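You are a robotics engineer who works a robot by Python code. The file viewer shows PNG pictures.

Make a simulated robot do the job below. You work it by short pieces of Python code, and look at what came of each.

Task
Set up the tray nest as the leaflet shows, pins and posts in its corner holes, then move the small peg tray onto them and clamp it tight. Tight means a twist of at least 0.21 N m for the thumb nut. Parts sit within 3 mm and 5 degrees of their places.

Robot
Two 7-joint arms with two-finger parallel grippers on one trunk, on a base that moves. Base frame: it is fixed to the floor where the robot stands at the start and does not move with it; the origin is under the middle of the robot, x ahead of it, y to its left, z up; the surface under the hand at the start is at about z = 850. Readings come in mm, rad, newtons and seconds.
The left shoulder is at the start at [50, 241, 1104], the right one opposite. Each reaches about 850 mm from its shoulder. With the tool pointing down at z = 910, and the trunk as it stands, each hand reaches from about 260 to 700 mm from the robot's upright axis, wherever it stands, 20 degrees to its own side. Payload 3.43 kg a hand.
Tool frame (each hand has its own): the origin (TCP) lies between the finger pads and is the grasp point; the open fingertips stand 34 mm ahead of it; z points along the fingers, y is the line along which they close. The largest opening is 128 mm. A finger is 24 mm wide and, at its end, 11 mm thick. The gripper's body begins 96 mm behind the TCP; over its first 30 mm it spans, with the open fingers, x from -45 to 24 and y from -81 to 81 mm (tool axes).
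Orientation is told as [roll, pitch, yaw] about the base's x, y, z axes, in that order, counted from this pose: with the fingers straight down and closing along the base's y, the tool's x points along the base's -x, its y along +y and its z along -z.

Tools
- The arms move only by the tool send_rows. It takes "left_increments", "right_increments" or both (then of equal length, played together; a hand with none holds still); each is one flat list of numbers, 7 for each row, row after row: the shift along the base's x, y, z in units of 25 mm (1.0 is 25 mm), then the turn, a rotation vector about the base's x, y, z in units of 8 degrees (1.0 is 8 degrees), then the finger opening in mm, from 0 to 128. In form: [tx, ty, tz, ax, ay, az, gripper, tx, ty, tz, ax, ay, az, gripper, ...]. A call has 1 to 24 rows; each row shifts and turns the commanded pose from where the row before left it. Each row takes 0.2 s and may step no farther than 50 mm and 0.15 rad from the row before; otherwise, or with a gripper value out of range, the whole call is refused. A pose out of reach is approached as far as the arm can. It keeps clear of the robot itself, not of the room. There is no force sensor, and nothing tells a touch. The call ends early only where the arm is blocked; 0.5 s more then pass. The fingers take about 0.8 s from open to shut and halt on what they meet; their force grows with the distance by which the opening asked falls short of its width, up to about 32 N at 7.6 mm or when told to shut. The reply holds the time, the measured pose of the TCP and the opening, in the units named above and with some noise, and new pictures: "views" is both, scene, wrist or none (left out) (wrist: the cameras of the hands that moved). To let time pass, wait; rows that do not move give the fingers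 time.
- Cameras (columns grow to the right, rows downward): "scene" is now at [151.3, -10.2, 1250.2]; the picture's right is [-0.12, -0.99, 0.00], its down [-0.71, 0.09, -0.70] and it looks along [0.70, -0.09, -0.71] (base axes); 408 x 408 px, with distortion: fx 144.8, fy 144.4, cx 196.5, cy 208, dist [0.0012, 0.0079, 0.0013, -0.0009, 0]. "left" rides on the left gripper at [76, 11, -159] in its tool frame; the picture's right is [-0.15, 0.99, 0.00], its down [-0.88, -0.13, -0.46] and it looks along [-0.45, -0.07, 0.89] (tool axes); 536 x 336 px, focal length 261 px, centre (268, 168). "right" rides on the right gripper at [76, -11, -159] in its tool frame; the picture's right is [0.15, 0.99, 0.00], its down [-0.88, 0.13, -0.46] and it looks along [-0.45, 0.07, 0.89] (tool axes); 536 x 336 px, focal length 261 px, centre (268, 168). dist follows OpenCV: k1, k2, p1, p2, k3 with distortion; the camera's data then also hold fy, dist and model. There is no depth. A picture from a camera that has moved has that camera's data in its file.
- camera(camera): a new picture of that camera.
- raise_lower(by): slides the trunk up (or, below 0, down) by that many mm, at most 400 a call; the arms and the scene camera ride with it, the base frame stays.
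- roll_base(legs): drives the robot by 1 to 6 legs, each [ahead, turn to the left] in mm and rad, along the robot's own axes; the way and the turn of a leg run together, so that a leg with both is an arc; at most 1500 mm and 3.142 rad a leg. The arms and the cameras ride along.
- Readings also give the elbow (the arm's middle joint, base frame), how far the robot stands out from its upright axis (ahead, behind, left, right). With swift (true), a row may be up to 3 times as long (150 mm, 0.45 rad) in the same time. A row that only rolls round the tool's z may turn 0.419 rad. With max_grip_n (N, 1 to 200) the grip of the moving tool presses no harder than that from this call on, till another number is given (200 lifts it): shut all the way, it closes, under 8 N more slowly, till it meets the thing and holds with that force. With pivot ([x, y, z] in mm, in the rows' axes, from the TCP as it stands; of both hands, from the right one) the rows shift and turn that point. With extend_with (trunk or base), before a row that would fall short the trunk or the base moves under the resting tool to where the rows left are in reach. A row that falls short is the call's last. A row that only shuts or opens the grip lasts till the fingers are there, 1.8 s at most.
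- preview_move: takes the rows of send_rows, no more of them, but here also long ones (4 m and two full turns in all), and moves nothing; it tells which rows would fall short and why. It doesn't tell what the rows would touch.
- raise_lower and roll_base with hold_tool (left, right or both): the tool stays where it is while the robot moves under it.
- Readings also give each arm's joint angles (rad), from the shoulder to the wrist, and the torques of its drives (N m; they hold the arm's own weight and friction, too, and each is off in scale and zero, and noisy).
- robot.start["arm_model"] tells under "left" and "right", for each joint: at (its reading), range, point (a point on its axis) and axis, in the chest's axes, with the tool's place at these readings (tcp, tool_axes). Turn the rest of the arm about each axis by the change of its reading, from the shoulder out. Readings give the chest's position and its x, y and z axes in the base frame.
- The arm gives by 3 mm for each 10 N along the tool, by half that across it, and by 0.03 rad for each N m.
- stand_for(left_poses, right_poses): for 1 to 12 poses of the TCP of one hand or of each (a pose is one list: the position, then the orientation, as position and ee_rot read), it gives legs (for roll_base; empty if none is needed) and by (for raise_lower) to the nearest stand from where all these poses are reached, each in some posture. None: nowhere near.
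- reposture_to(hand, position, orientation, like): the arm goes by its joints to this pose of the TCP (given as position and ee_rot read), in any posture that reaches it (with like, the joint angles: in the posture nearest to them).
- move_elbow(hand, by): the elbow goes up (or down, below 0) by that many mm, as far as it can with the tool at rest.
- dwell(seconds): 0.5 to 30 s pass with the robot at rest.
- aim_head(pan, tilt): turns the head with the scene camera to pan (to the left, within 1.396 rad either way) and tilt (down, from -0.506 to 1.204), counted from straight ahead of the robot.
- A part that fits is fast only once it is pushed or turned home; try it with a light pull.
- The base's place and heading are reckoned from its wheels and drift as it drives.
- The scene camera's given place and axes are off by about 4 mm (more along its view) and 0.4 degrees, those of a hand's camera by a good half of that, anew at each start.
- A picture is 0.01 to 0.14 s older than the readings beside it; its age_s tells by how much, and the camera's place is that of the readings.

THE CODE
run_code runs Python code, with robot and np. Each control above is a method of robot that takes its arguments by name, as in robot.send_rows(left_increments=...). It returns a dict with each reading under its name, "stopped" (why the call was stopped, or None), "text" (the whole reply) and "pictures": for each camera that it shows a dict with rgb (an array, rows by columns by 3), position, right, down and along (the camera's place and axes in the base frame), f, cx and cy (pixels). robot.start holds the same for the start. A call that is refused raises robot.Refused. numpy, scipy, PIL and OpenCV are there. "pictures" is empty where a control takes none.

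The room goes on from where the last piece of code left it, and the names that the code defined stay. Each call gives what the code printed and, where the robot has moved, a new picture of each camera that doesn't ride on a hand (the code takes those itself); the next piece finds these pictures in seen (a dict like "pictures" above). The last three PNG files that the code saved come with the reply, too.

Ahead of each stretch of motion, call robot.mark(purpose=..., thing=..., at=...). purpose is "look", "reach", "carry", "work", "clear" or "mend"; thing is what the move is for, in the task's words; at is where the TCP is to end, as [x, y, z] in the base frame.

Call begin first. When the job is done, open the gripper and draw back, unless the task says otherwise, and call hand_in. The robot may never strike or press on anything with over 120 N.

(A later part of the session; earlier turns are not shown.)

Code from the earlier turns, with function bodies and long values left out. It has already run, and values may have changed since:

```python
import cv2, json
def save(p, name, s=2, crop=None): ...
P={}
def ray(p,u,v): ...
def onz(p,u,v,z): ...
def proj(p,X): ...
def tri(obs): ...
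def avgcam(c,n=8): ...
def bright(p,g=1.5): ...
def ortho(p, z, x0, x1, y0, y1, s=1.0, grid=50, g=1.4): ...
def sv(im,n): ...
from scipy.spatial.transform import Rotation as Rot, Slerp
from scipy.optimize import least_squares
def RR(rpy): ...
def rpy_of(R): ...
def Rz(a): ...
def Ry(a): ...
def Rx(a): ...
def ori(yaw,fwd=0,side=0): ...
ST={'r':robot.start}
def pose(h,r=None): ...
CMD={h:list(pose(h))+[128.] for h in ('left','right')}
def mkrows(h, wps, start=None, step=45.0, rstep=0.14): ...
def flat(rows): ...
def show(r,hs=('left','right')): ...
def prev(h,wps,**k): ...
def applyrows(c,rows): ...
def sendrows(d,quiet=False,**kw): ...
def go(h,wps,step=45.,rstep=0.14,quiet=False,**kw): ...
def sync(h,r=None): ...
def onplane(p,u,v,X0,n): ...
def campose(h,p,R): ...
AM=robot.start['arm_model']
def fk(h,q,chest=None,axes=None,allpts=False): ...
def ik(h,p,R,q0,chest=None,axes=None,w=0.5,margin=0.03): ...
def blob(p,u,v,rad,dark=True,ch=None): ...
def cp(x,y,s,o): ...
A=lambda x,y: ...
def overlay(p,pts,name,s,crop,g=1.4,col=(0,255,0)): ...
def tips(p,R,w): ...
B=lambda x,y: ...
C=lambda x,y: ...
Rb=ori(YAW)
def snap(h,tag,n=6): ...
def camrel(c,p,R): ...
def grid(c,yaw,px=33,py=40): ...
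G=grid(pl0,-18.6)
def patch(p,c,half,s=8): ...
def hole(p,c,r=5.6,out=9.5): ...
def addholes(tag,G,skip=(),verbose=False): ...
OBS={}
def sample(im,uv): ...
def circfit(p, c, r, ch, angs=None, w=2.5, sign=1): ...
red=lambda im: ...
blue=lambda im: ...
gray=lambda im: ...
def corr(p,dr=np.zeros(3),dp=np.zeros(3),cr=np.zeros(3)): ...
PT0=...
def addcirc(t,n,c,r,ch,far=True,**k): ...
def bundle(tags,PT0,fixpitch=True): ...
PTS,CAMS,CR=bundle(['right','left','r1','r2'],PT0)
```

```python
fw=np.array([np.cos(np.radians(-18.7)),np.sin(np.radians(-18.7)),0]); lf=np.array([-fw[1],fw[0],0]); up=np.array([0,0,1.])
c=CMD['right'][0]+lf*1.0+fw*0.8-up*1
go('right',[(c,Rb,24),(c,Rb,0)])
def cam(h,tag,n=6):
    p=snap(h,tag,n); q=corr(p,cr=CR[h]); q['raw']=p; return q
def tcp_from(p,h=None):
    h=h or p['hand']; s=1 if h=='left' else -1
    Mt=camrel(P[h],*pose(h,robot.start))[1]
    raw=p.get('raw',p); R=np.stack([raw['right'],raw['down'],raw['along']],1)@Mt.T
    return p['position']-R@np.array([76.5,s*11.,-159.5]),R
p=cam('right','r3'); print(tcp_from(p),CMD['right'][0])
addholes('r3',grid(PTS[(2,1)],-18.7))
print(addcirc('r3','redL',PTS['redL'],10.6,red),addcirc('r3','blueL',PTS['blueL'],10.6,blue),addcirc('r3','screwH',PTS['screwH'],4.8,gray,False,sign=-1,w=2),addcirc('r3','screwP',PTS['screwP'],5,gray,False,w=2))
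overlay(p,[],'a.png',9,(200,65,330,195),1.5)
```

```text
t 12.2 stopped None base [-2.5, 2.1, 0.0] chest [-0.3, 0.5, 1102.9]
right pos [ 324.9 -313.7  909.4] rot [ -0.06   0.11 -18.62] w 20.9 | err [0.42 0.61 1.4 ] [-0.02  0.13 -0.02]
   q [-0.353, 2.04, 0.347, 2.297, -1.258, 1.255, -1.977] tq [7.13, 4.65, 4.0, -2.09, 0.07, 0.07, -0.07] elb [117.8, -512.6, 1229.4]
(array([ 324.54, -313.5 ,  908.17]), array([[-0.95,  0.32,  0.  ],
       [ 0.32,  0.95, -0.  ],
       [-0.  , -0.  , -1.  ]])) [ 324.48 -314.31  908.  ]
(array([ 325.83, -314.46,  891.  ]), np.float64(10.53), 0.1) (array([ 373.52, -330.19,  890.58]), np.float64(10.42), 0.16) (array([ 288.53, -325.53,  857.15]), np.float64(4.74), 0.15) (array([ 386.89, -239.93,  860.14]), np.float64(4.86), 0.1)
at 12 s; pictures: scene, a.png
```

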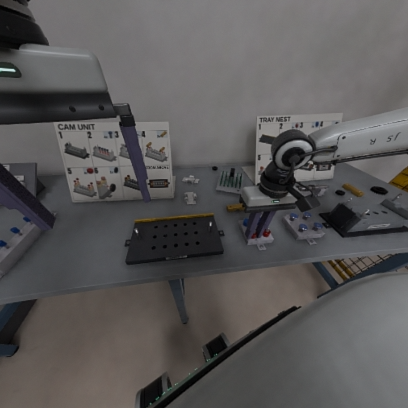

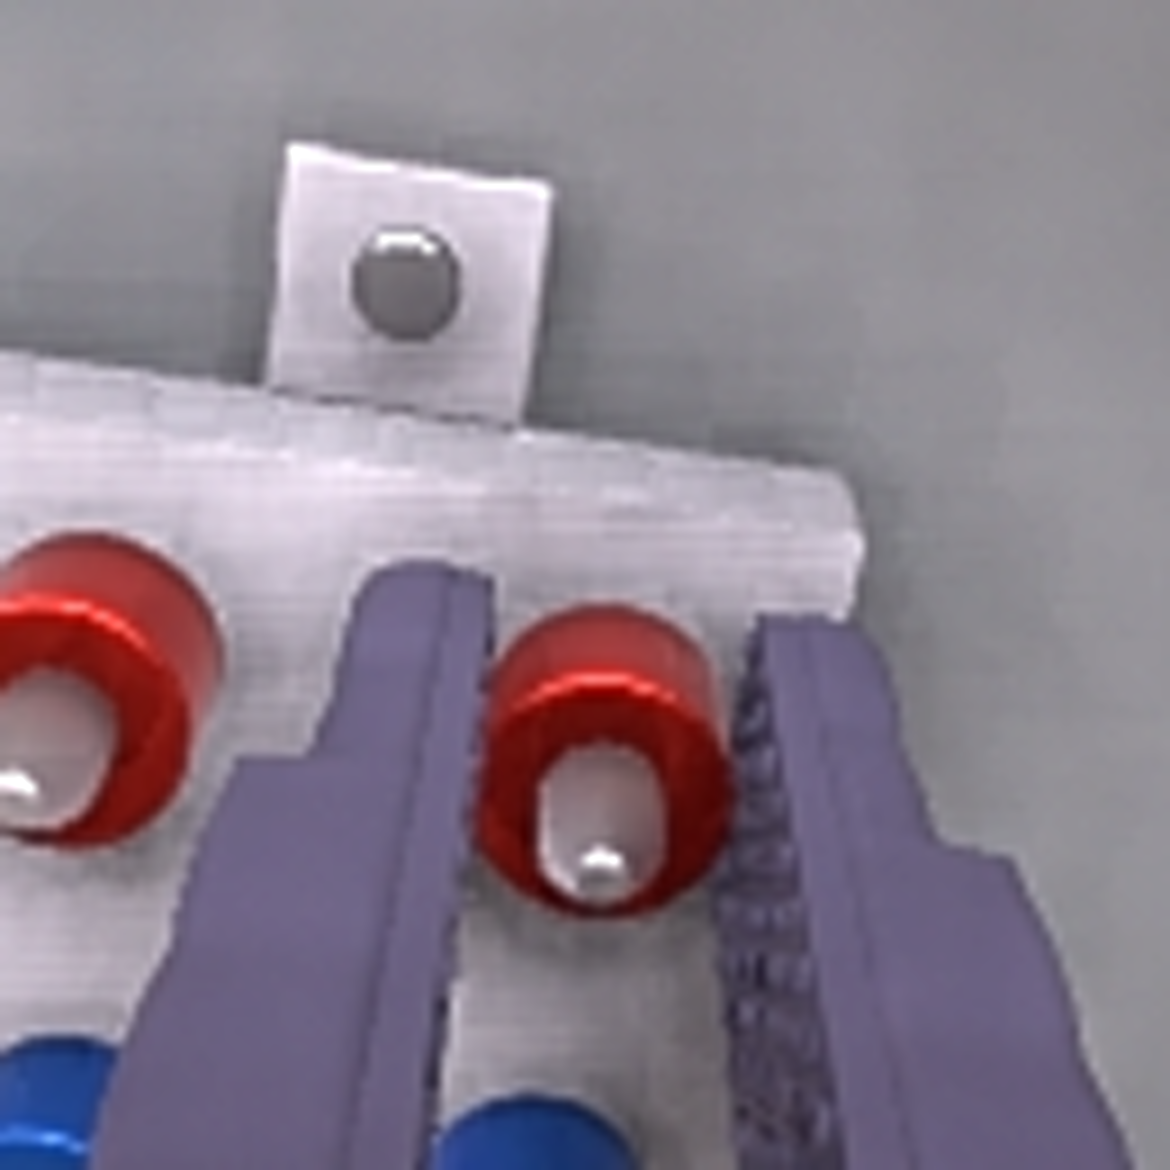

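```python
G=grid(PTS[(2,1)],-18.7)
c0=CMD['right'][0].copy(); off=c0-PTS['redL']; off[2]=0
H=G[(4,2)]; tgt=np.array([H[0],H[1],0])+off
print(H,off)
robot.mark(purpose="carry",thing="first red pin to the far-right corner hole",at=[tgt[0],tgt[1],910])
go('right',[(c0+up*10,None,0),(c0+up*35,None,0),((c0[0]+20,c0[1]+20,980),None,0),((tgt[0]-12,tgt[1]-14,990),None,0),(tgt+up*968,None,0),(tgt+up*938,None,0)])
p=cam('right','r4'); print(tcp_from(p)[0],CMD['right'][0])
overlay(p,[H,H+up*17,H+up*48],'a.png',9,(200,65,330,195),1.8)
save(bright(p,1.4),'b.png',3)
```

```text
[ 452.08 -171.41  873.22] [-0.41  0.35  0.  ]
t 14.7 stopped None base [-2.5, 2.1, 0.0] chest [-0.7, 0.5, 1102.9]
right pos [ 450.4 -170.3  938.1] rot [ -0.17   0.11 -18.62] w 0.0 | err [-1.26  0.76  0.1 ] [-0.13  0.16 -0.02]
   q [-0.932, 2.564, 0.956, 1.785, -1.082, 1.271, -1.854] tq [12.44, 0.63, 4.32, -2.79, -0.02, -0.04, -0.05] elb [269.3, -401.1, 1253.6]
[ 451.74 -169.77  937.64] [ 451.66 -171.06  938.  ]
at 15 s; pictures: scene, a.png, b.png
```

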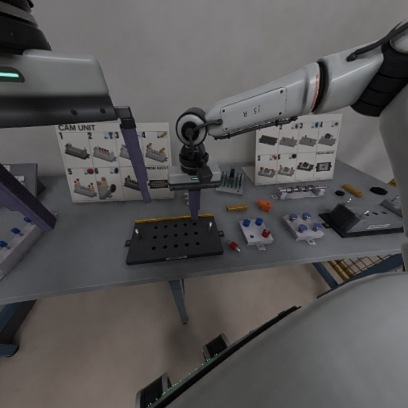

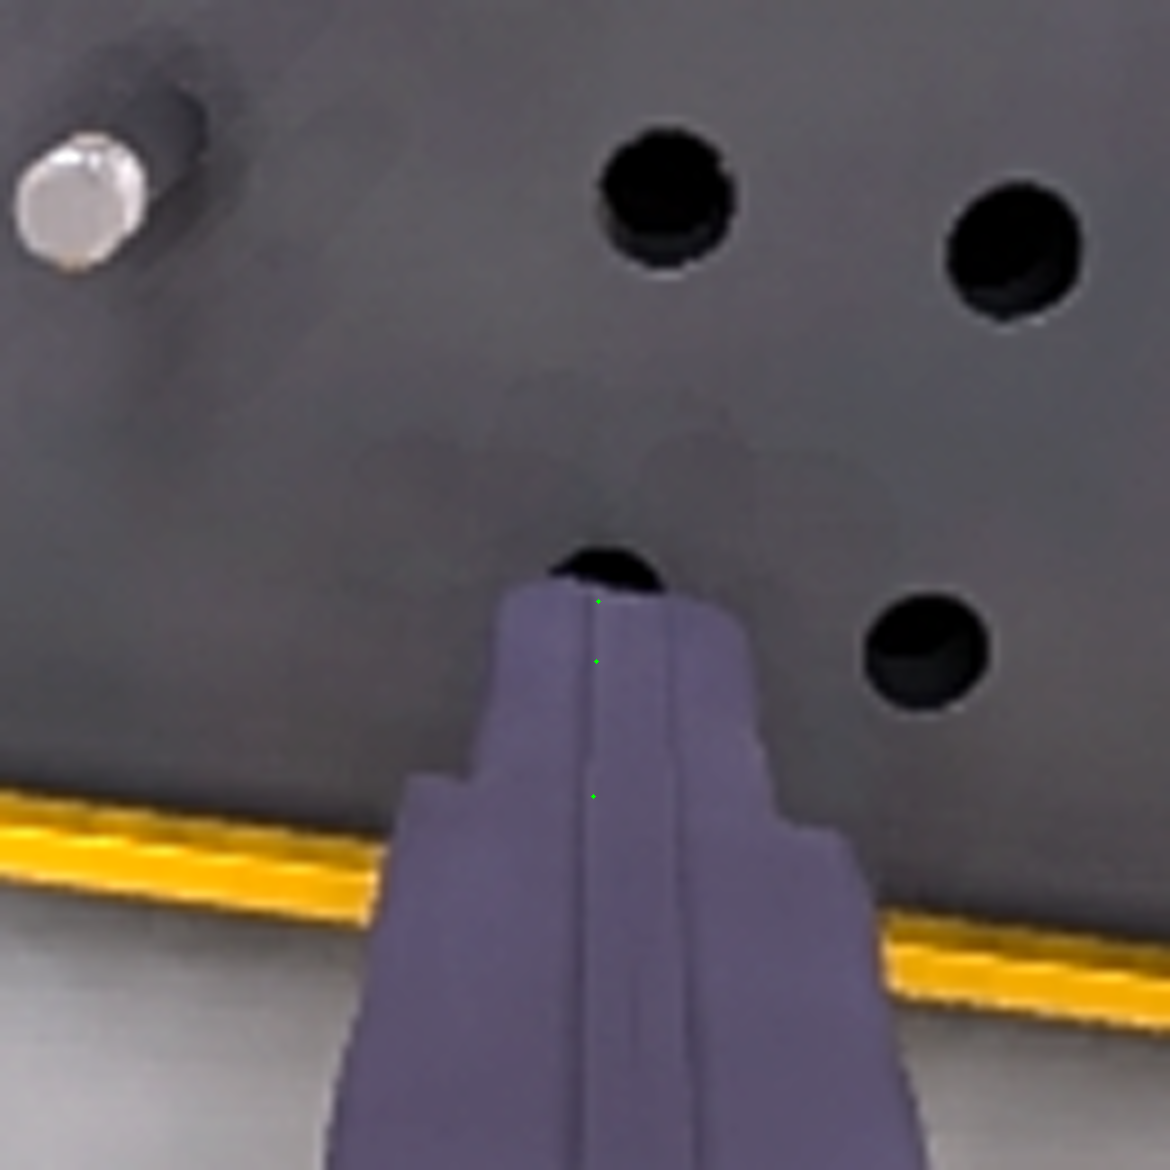

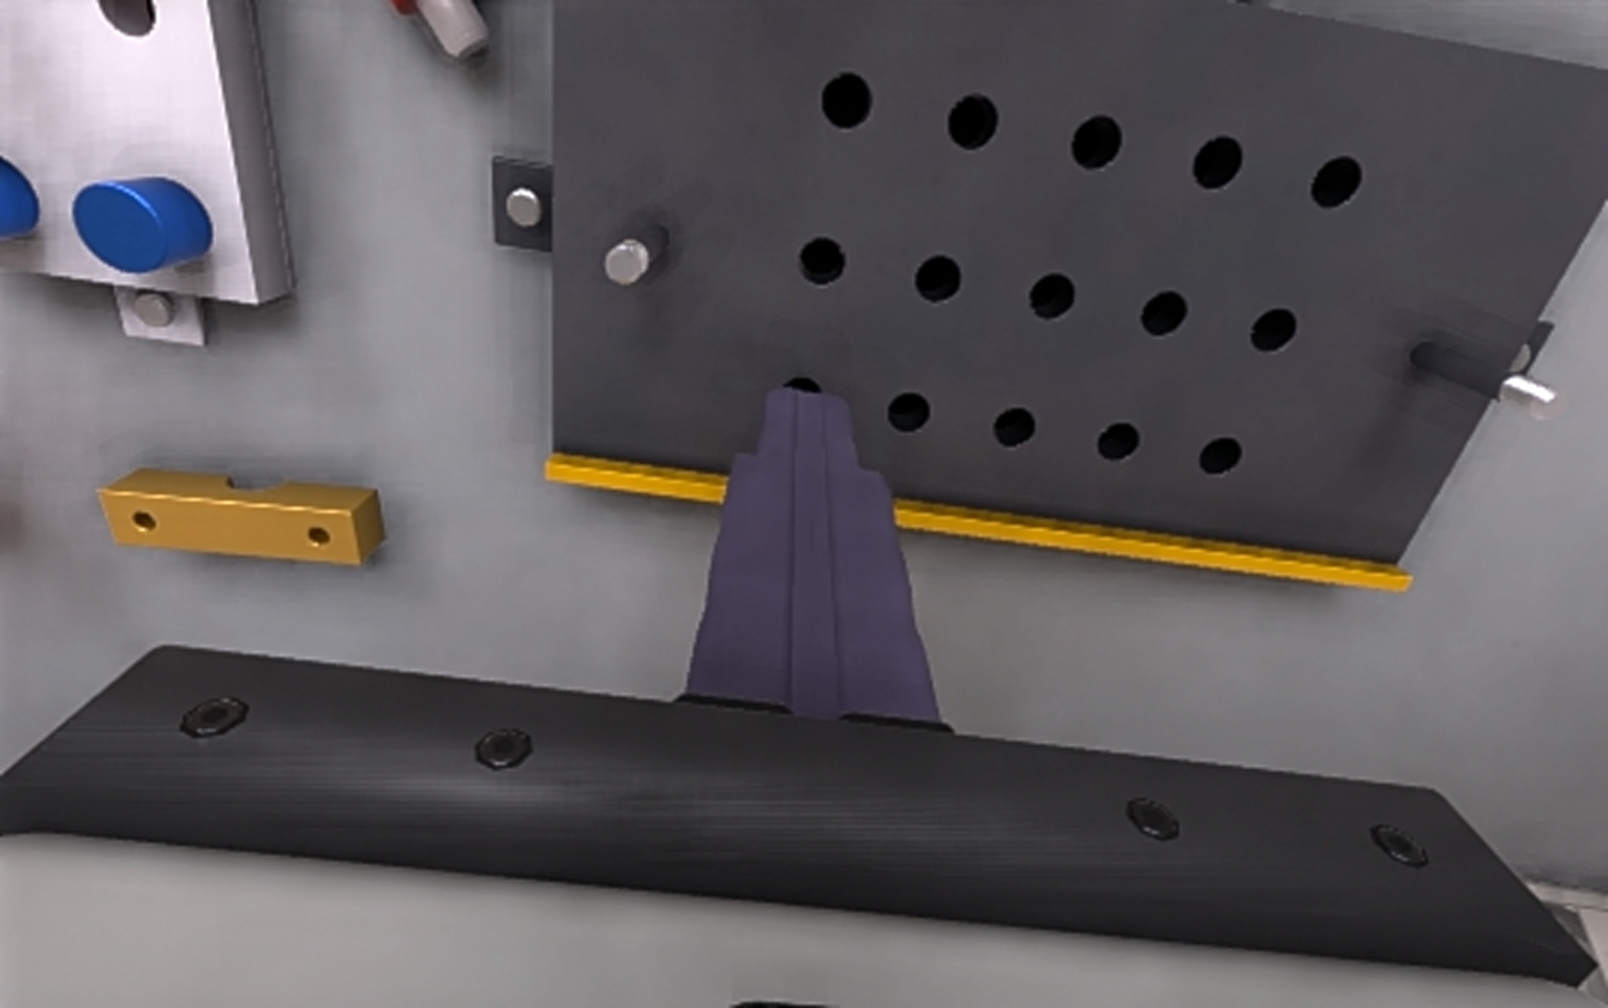

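```python
P['s4']=avgcam('scene',10)
save(bright(P['s4'],1.7),'a.png',14,(205,210,285,265))
save(bright(P['r4'],1.5),'b.png',10,(10,0,200,70))
D=lambda t,x,y:(corr(P[t],cr=CR['right']),x/3-1/3,y/3-1/3)
print('stud top',tri([D('r4',624,263),D('r2',1301,703),D('r1',1171,547)]))
print('stud base',onz(*D('r4',651,240),873),onz(*D('r2',1222,608),873),'left',onz(*D('r4',1425,355),873))
P['l1']=avgcam('left')
save(bright(P['l1'],1.8),'c.png',10,(20,55,140,145))
```

```text
stud top (array([ 399.8 , -201.37,  916.09]), [0.15, 1.02, 1.07])
stud base [ 401.09 -203.2   873.  ] [ 400.95 -199.67  873.  ] left [472.78  11.02 873.  ]
at 15 s; pictures: a.png, b.png, c.png
```

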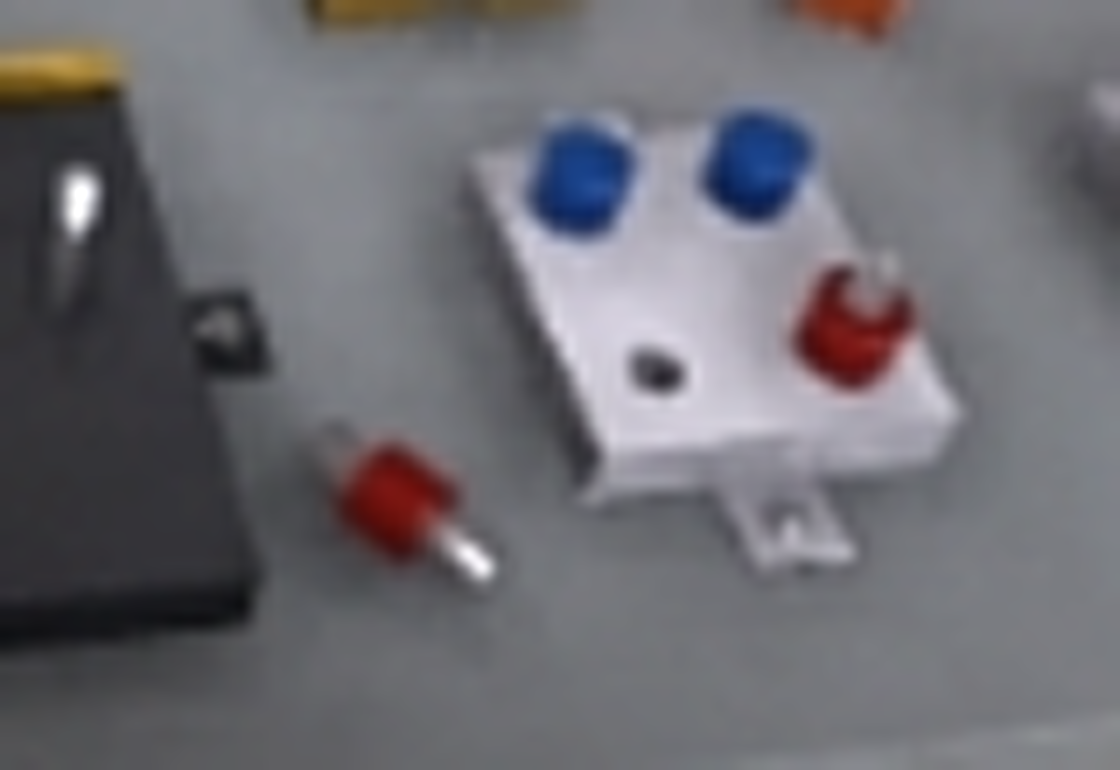

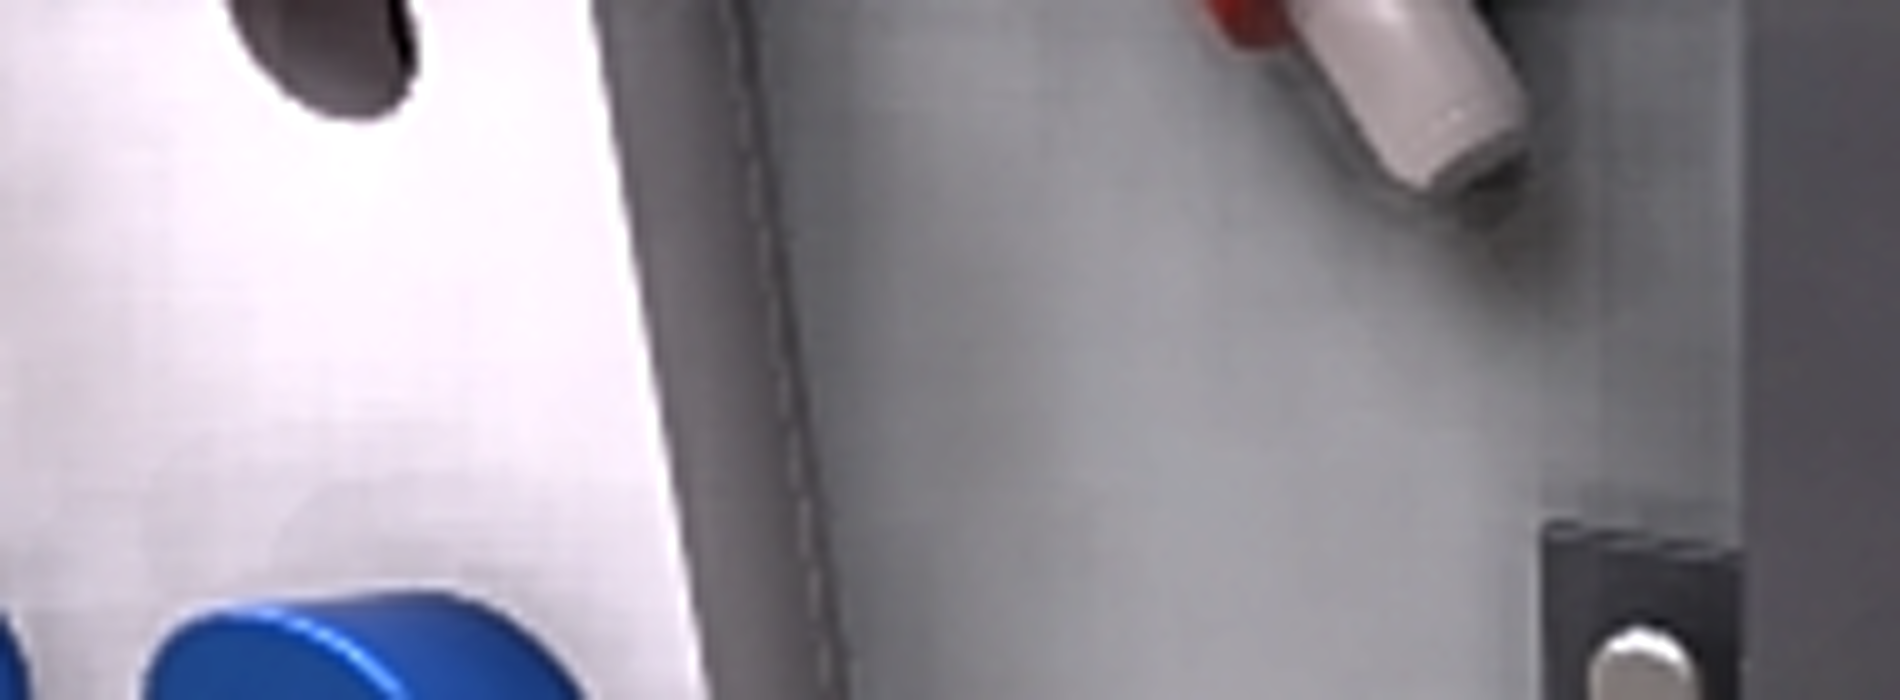

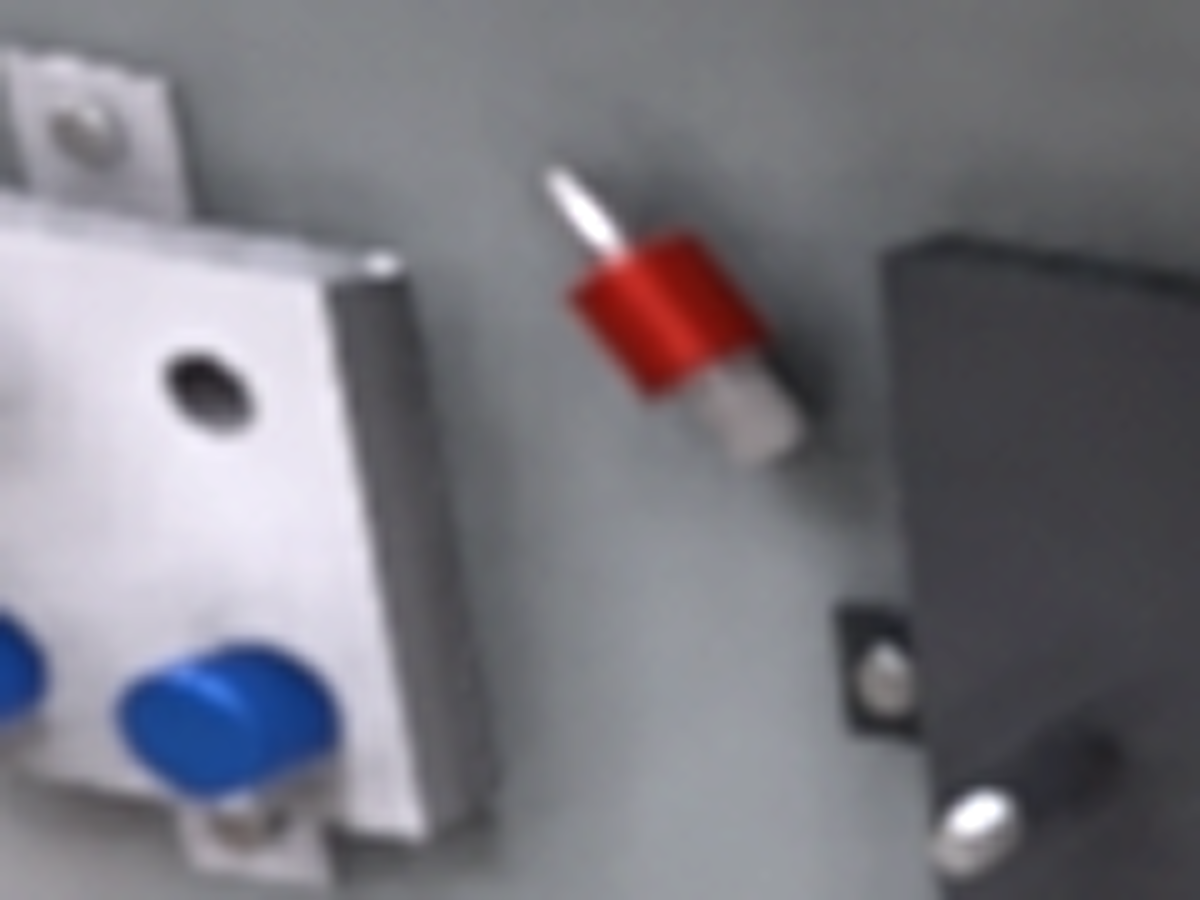

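```python
Lc=corr(P['l1'],dp=np.array([-0.95,0.11,4.0]),cr=CR['left'])
E=lambda x,y:(Lc,*cp(x,y,10,(20,55)))
print('tip',onz(*E(553,172),861),'bodytop',onz(*E(632,264),862),'bodybot',onz(*E(712,368),862),'shank end',onz(*E(775,448),862))
print('r4 shank end',onz(corr(P['r4'],cr=CR['right']),*cp(1480,160,10,(10,0)),862), tri([E(775,448),(corr(P['r4'],cr=CR['right']),*cp(1480,160,10,(10,0)))]))
print('holder hole',onz(*E(208,392),870))
a=onz(*E(632,264),862); b=onz(*E(712,368),862); pc=(a+b)/2
s=onz(*E(775,448),862)-onz(*E(553,172),862); s/=np.linalg.norm(s); sy=np.degrees(np.arctan2(s[1],s[0])); print(pc,sy)
qn=np.array(ST['r']['right_joint angles'])
def bestik(h,p,R,chest=None,axes=None,n=12,q0=None,seed=0):
    rng=np.random.default_rng(seed); lo,hi=np.array(AM[h]['range']).T; out=[]
    for i in range(n):
        qq=q0 if (i==0 and q0 is not None) else lo+(hi-lo)*rng.uniform(.1,.9,7)
        q,ep,er=ik(h,p,R,qq,chest,axes)
        if ep<.5 and er<.2: out.append(q)
    return out
for th in (35,45):
  R=ori(sy,th); p=pc-R[:,2]*27
  print(th,p,robot.stand_for(right_poses=[list(p)+list(rpy_of(R))])['text'])
  for dz in (0,120):
    print(dz,ik('right',p,R,qn,np.array([0,0,1103.+dz])))
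```

```text
tip [ 302.57 -255.6   861.  ] bodytop [ 316.96 -249.29  862.  ] bodybot [ 333.58 -244.2   862.  ] shank end [ 346.82 -239.92  862.  ]
r4 shank end [ 347.78 -238.09  862.  ] (array([ 347.26, -238.15,  863.61]), [0.9, 0.9])
holder hole [ 324.86 -317.42  870.  ]
[ 325.27 -246.75  862.  ] 18.689052076424993
35 [ 310.6  -251.71  884.12] legs: [[0.0, -0.785], [-106.1, 0.0], [0.0, 0.785]]
by: 0.0
0 (array([-0.42,  1.37,  0.43,  2.48, -1.73,  1.23, -2.7 ]), np.float64(40.360096285425335), np.float64(13.236693468743155))
120 (array([-1.12,  1.63,  0.31,  2.48, -2.83,  0.67, -1.98]), np.float64(20.53352257594121), np.float64(4.963577015639283))
45 [ 307.19 -252.86  881.09] legs: [[0.0, -0.785], [-106.1, 0.0], [0.0, 0.785]]
by: 0.0
0 (array([-1.12,  1.22,  0.93,  2.48, -1.75,  0.83, -2.97]), np.float64(51.57343810232499), np.float64(15.191435641362085))
120 (array([-0.9 ,  0.73,  0.16,  2.48, -2.67,  0.69, -2.97]), np.float64(15.426313614484041), np.float64(3.37082873686006))
at 15 s; pictures: scene
```

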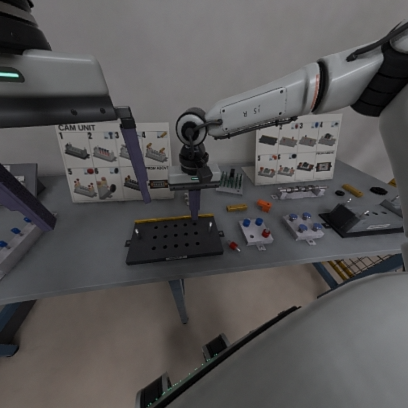

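```python
np.set_printoptions(precision=2,suppress=True,linewidth=200)
R=ori(sy,45); p=pc-R[:,2]*27
lo,hi=np.array(AM['right']['range']).T
def marg(q): return np.min(np.minimum(q-lo,hi-q))
def bestm(h,p,R,chest,axes=None,n=10):
    out=bestik(h,p,R,np.array(chest,float),axes,n)
    out.sort(key=lambda q:-marg(q)); return out
for back in (80,120,160):
    o=bestm('right',p,R,(-back,0,1103))
    print('back',back,[(q.round(2).tolist(),round(marg(q),2)) for q in o[:3]])
for back in (0,120):
  for hk in ((4,2),(0,0)):
    for yaw in (20,-20,-50,-80,-110):
        R2=ori(yaw,-45); p2=G[hk]+up*12-R2[:,2]*27
        o=bestm('right',p2,R2,(-back,0,1103),n=6)
        print(back,hk,yaw,[(q.round(2).tolist(),round(marg(q),2)) for q in o[:1]])
```

```text
back 80 []
back 120 [([0.7, 1.46, -0.92, 2.48, -2.38, 0.93, -2.25], np.float64(0.03)), ([1.55, 1.48, -1.8, 2.48, 0.74, -0.87, 0.97], np.float64(0.03)), ([-0.49, 2.39, -0.04, 2.48, 0.01, -0.52, 2.17], np.float64(0.03))]
back 160 [([1.01, 1.37, -1.19, 2.35, -2.32, 0.93, -2.3], np.float64(0.17)), ([1.54, 1.38, -1.76, 2.35, -2.34, 0.85, -2.21], np.float64(0.17)), ([0.76, 1.34, -0.92, 2.35, -2.32, 0.97, -2.36], np.float64(0.17))]
0 (4, 2) 20 []
0 (4, 2) -20 [([1.76, 0.3, -2.26, 0.8, -0.48, 1.89, -2.44], np.float64(0.11))]
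0 (4, 2) -50 [([1.76, 0.68, -2.04, 1.19, -0.54, 1.56, -1.93], np.float64(0.44))]
0 (4, 2) -80 [([1.81, 1.01, -2.0, 1.62, -0.64, 1.13, -1.46], np.float64(0.56))]
0 (4, 2) -110 [([1.82, 1.27, -1.96, 2.03, -1.07, 0.74, -0.74], np.float64(0.48))]
0 (0, 0) 20 []
0 (0, 0) -20 [([1.72, 0.11, -2.05, 0.9, -0.48, 1.73, -2.13], np.float64(0.28))]
0 (0, 0) -50 [([1.79, 0.46, -2.03, 1.38, -0.47, 1.26, -1.7], np.float64(0.54))]
0 (0, 0) -80 [([0.86, 0.57, -0.72, 1.83, -1.52, 1.5, -0.75], np.float64(0.5))]
0 (0, 0) -110 [([1.84, 0.88, -1.99, 2.21, -1.66, 0.52, 0.14], np.float64(0.3))]
120 (4, 2) 20 []
120 (4, 2) -20 []
120 (4, 2) -50 []
120 (4, 2) -80 [([1.81, 0.55, -2.29, 0.9, -0.21, 1.34, -1.79], np.float64(0.27))]
120 (4, 2) -110 [([0.84, 0.69, -0.49, 1.51, -1.64, 1.45, -0.75], np.float64(0.55))]
120 (0, 0) 20 []
120 (0, 0) -20 []
120 (0, 0) -50 []
120 (0, 0) -80 [([1.85, 0.43, -2.2, 1.22, -0.28, 1.0, -1.53], np.float64(0.37))]
120 (0, 0) -110 [([0.92, 0.53, -0.76, 1.72, -1.83, 1.29, -0.37], np.float64(0.71))]
at 15 s; pictures: none, as the robot has not moved
```

```python
robot.mark(purpose="mend",thing="fallen red pin",at=(pc-ori(sy,45)[:,2]*27).tolist())
go('right',[(CMD['right'][0]+np.array([0,-25,75]),ori(-8,8),40)],quiet=True)
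def roll(legs,**k):
    r=robot.roll_base(legs=legs,**k); ST['r']=r
    for h in CMD: sync(h)
    show(r); return r
r=roll([[-160,0]])
Rg=ori(sy,45)
pre=pc-Rg[:,2]*85+up*15
prev('right',[(pre,Rg,40)])
p=cam('right','r5'); save(bright(p,1.4),'a.png',3)
```

```text
t 17.8 stopped None base [-160.9, -4.3, -0.002] chest [-160.7, 0.7, 1103.7]
left pos [ 210.9   30.6 1122.3] rot [ 0.   -0.06  0.11] w 127.7 | err [0. 0. 0.] [0. 0. 0.]
   q [1.944, 0.239, -1.192, 1.569, -1.169, 2.009, -1.649] tq [11.7, 0.9, 5.91, -1.62, -0.01, 0.22, 0.06] elb [170.4, 294.9, 1221.9]
right pos [ 291.5 -193.8 1013.3] rot [ 0.29 -8.08 -8.08] w 40.0 | err [0. 0. 0.] [0. 0. 0.]
   q [-0.752, 2.463, 0.993, 1.854, -1.108, 1.356, -2.032] tq [10.58, 2.07, 4.56, -3.69, -0.04, -0.03, -0.11] elb [68.7, -423.3, 1278.2]
6 rows: every row is in reach
at 18 s; pictures: scene, a.png
```

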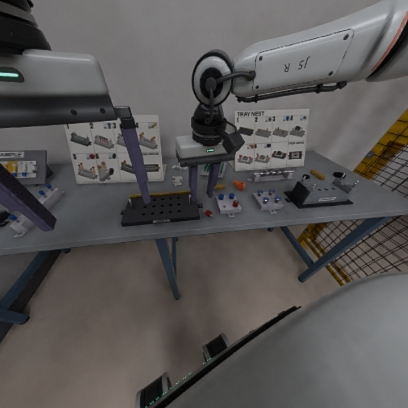

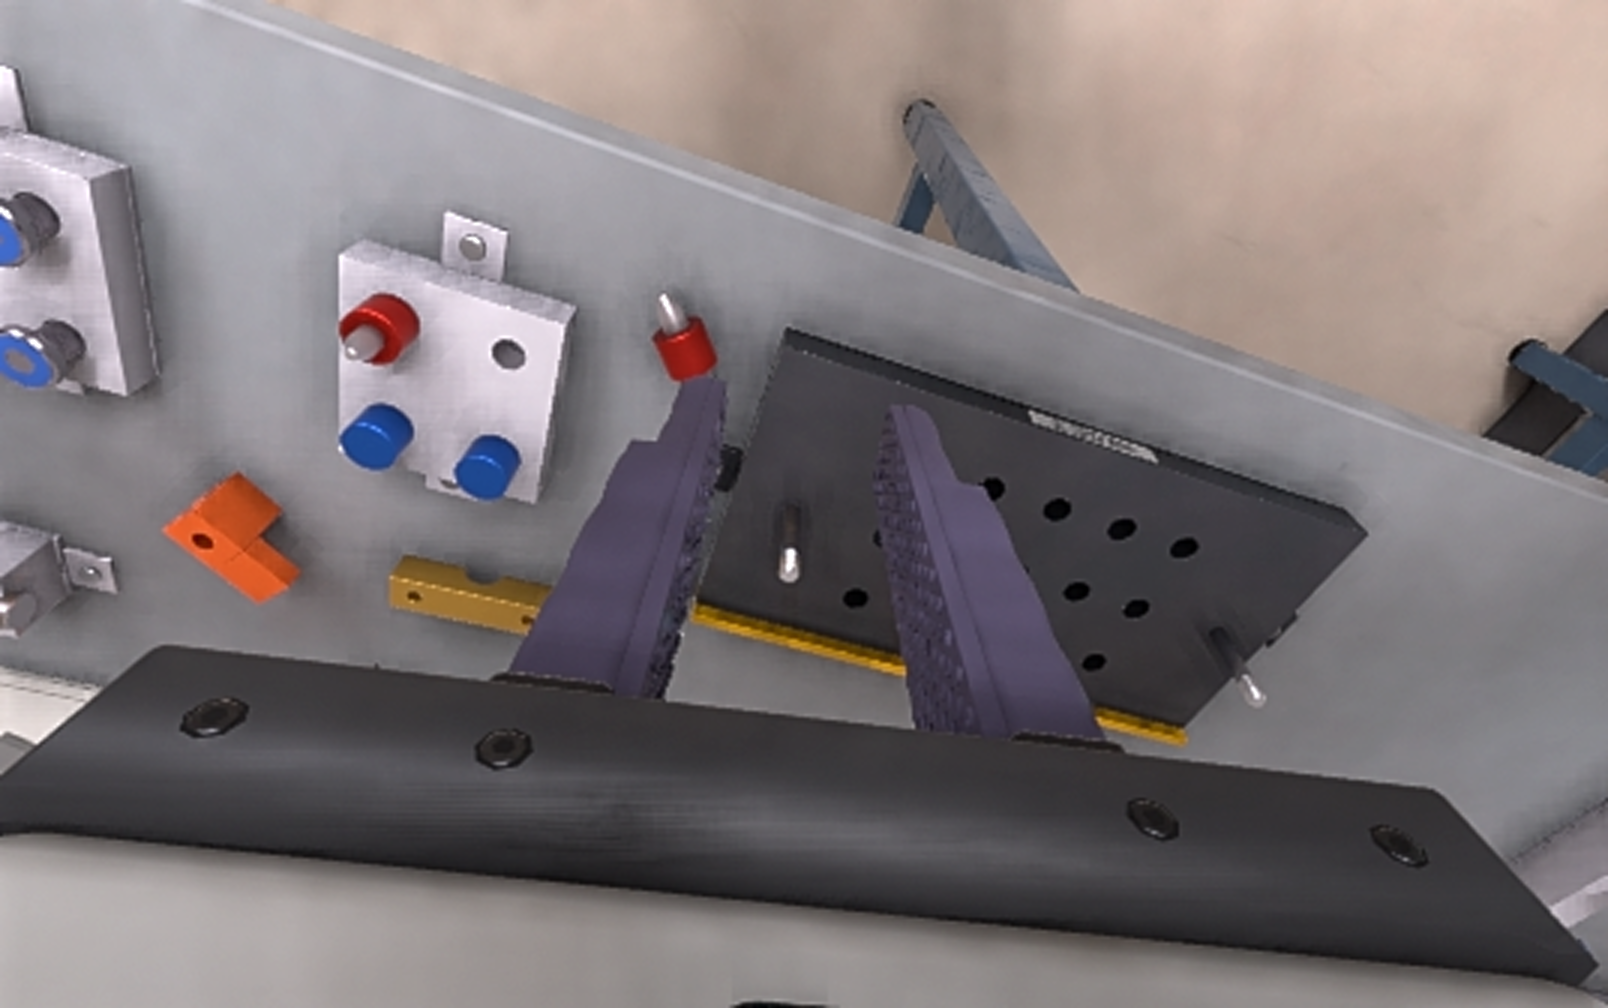

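```python
LM=dict(G); LM.update({k:v for k,v in PTS.items() if not isinstance(k,tuple)})
def locate(tag,verbose=True,sp=2.0,sr=.07):
    h=P[tag]['hand']; ks=[k for k in OBS[tag] if k in LM]
    sg=np.array([.12 if isinstance(k,tuple) else .3 for k in ks])[:,None]
    def f(x):
        c=corr(P[tag],np.radians(x[3:]),x[:3],CR[h])
        return np.r_[((proj(c,[LM[k] for k in ks])-np.array([OBS[tag][k] for k in ks]))/sg).ravel(),x[:3]/sp,x[3:]/sr]
    s=least_squares(f,np.zeros(6),loss='soft_l1',f_scale=2)
    if verbose: print('locate',tag,len(ks),s.x,'rms',np.sqrt(np.mean(s.fun**2)).round(2))
    c=corr(P[tag],np.radians(s.x[3:]),s.x[:3],CR[h]); c['raw']=P[tag]; c['dp']=s.x[:3]
    return c
addholes('r4',G); addholes('r5',G)
for n,ch in (('blueL',blue),('blueR',blue),('redR',red)): print(n,addcirc('r5',n,LM[n],10.6,ch))
print(addcirc('r5','screwH',LM['screwH'],4.8,gray,False,sign=-1,w=2))
print(addcirc('r4','blueL',LM['blueL'],10.6,blue),addcirc('r4','screwP',LM['screwP'],5,gray,False,w=2))
OBS['r3'].pop('redL',None)
PTS,CAMS,CR=bundle(['right','left','r1','r2','r3','r4','r5'],PT0)
G=grid(PTS[(2,1)],np.degrees(np.arctan2(*(PTS[(2,2)]-PTS[(2,0)])[[1,0]])))
LM=dict(G); LM.update({k:v for k,v in PTS.items() if not isinstance(k,tuple)})
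c5=locate('r5')
def cyl(c,a,r,t0,t1,n=40):
    a=a/np.linalg.norm(a); u=np.cross(a,[0.3,0.1,1.]) ; u/=np.linalg.norm(u); v=np.cross(a,u); th=np.linspace(0,2*np.pi,n,endpoint=False)
    ring=r*(np.outer(np.cos(th),u)+np.outer(np.sin(th),v))
    return np.r_[c+a*t0+ring,c+a*t1+ring]
def hull(p,X): return cv2.convexHull(proj(p,X).astype(np.float32))[:,0,:]
def drawh(p,Xs,name,s,crop,g=1.5):
    im=overlay(p,[],None,s,crop,g)
    for X in Xs:
        hh=(hull(p,X)-crop[:2]+.5)*s-.5
        cv2.polylines(im,[np.round(hh).astype(np.int32)],True,(0,255,0),1)
    if name: sv(im,name)
    return im
def pinmodel(c,s): return [cyl(c,s,11,-10,10),cyl(c,s,5.8,10,24),cyl(c,s,5,-10,-20)]
def udir(a,e=0): return np.array([np.cos(np.radians(a))*np.cos(np.radians(e)),np.sin(np.radians(a))*np.cos(np.radians(e)),np.sin(np.radians(e))])
drawh(c5,pinmodel(np.array([326,-245.5,862]),udir(sy)),'a.png',16,(195,85,265,150))
drawh(CAMS['r4'],pinmodel(np.array([326,-245.5,862]),udir(sy)),'b.png',16,(115,0,185,40))
```

```text
blueL (array([ 370.88, -328.  ,  890.58]), np.float64(10.73), 0.31)
blueR (array([ 356.78, -370.77,  890.42]), np.float64(10.6), 0.3)
redR (array([ 310.74, -357.  ,  890.33]), np.float64(10.01), 0.46)
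(array([ 286.61, -323.95,  857.15]), np.float64(4.93), 0.24)
(array([ 372.38, -330.11,  890.58]), np.float64(10.67), 0.06) (array([ 387.09, -239.37,  860.14]), np.float64(4.83), 0.1)
plate [435.31 -95.61 872.86 -18.64  33.    40.  ] cr [-0.08 -0.04  0.09 -0.13  0.1  -0.01] rms 0.5350476048787067
right [-0.12  0.86 -0.68  0.03 -0.    0.03]
left [-0.84  0.87  3.74  0.   -0.01  0.  ]
r1 [ 0.07  0.44 -0.36  0.03 -0.04  0.04]
r2 [ 0.79 -0.41  0.03 -0.04 -0.03 -0.01]
r3 [-0.93  0.04  0.2   0.05  0.08 -0.05]
r4 [-0.58 -0.12  0.34  0.02  0.01  0.05]
r5 [ 0.86 -0.93  0.08 -0.08 -0.02 -0.1 ]
redL [ 324.9  -314.31  891.09]
redR [ 310.02 -356.6   893.86]
blueL [ 372.17 -330.24  890.94]
blueR [ 357.79 -373.1   890.48]
screwH [ 287.48 -325.38  857.82]
screwP [ 386.75 -239.77  859.5 ]
locate r5 11 [ 1.01 -1.35  0.11 -0.03  0.   -0.07] rms 0.51
at 18 s; pictures: a.png, b.png
```

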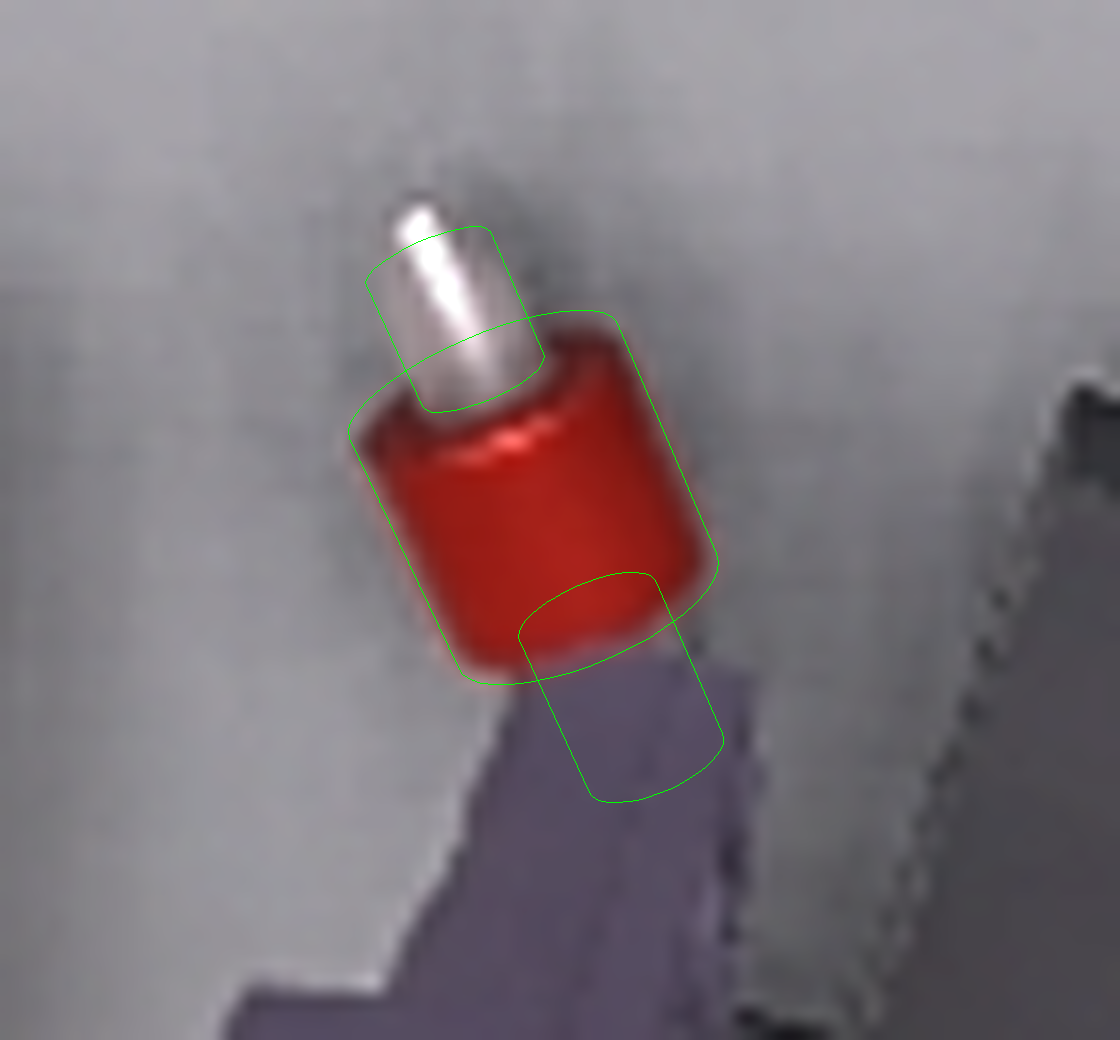

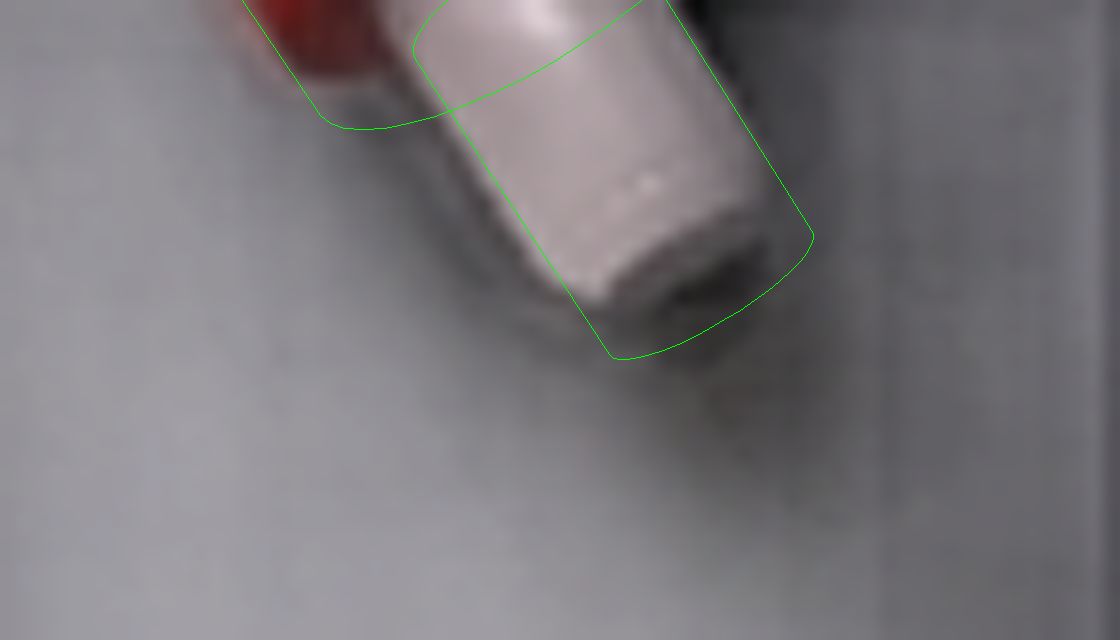

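```python
def Mraw(p): 
    M=np.stack([p['right'],p['down'],p['along']],1); U,_,Vt=np.linalg.svd(M); return U@Vt
MT={h:pose(h,robot.start)[1].T@Mraw(P[h]) for h in ('left','right')}
print(np.round(MT['right'],4).tolist())
def toolcam(h,t):
    M=MT[h]@Rot.from_rotvec(CR[h]).as_matrix()
    return dict(position=np.array(t,float),right=M[:,0],down=M[:,1],along=M[:,2],f=261.1,cx=268.,cy=168.)
FO=[(128,1,-1,cp(318,148,6,(130,95))),(128,-1,-1,cp(318,312,6,(130,95))),(128,1,1,cp(1335,291,6,(130,95))),(128,-1,1,cp(1286,440,6,(130,95))),
    (31.7,1,-1,cp(432,569,9,(200,65))),(31.7,1,1,cp(822,623,9,(200,65))),(38,1,-1,cp(392,563,9,(200,65))),(38,1,1,cp(858,632,9,(200,65))),(38,-1,1,cp(810,862,9,(200,65))),
    (20.9,1,-1,cp(495,577,9,(200,65))),(20.9,1,1,cp(762,615,9,(200,65))),(0,1,0,cp(630,591,9,(200,65)))]
def f(x):
    c=toolcam('right',x[:3])
    return (proj(c,[(sx*x[3],sy_*(w/2+x[4]),34) for w,sx,sy_,uv in FO])-np.array([o[3] for o in FO])).ravel()
s=least_squares(f,[76,-11,-159,12,0]); print(s.x,s.fun)
```

```text
[[0.1459, -0.8812, -0.4497], [0.9893, 0.1295, 0.0671], [-0.0009, -0.4547, 0.8906]]
[  75.43  -10.53 -154.73   11.15    0.81] [ 0.09 -0.38  0.19 -0.07  0.05 -0.68  0.27 -0.11 -0.19  0.08  0.02  0.12  0.09  0.17  0.09 -0.31  0.1   0.28 -0.07  0.18 -0.3   0.04 -0.3   0.67]
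at 18 s; pictures: none, as the robot has not moved
```

```python
CT={'right':np.array([75.6,-10.5,-157.]),'left':np.array([76.,11,-159])}
def vtcp(c):
    h=c['hand']; M=np.stack([c['right'],c['down'],c['along']],1)
    R=M@(MT[h]@Rot.from_rotvec(CR[h]).as_matrix()).T
    return c['position']-R@CT[h],R
print(vtcp(c5)[0],CMD['right'][0])
for t in ('r1','r2','r3','r4'):
    cc=dict(CAMS[t]); print(t,vtcp(cc)[0])
pc=np.array([325.6,-245.5,863.3]); sy=18.7; sd=udir(sy); Rg=ori(sy,45)
gv=pc-5*sd-10.3*up-12*Rg[:,0]-34*Rg[:,2]
print(gv)
pre=gv-Rg[:,2]*25+up*18-up*2.5
r=prev('right',[(pre+up*35-Rg[:,2]*10,ori(14,40),38),(pre,Rg,38),(gv,Rg,38)])
if 'every row' in r['text']:
    go('right',[(pre+up*35-Rg[:,2]*10,ori(14,40),38),(pre,Rg,38,2)],step=35,rstep=.12)
    p=cam('right','r6'); print(vtcp(p)[0])
    save(bright(p,1.4),'a.png',3)
    drawh(p,pinmodel(pc,sd),'b.png',9,(200,65,330,195))
```

```text
[ 291.14 -194.69 1016.15] [ 291.5 -193.8 1013.3]
r1 [ 321.91 -313.94  987.89]
r2 [ 321.17 -314.09  912.04]
r3 [ 322.38 -313.55  910.77]
r4 [ 450.16 -169.94  940.48]
[ 306.13 -252.09  885.53]
7 rows: every row is in reach
t 19.7 stopped None base [-161.1, -3.6, 0.001] chest [-160.9, 0.7, 1103.7]
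right pos [ 288.4 -259.4  918.3] rot [  0.11 -44.86  18.45] w 38.2 | err [-0.98 -1.64 -0.4 ] [ 0.03  0.16 -0.17]
   q [-0.764, 1.754, 0.639, 2.423, -2.206, 0.817, -2.192] tq [7.09, 3.76, 4.44, -0.57, -0.37, -0.26, -0.13] elb [-51.2, -547.8, 1139.3]
[ 287.32 -258.67  919.31]
at 20 s; pictures: scene, a.png, b.png
```

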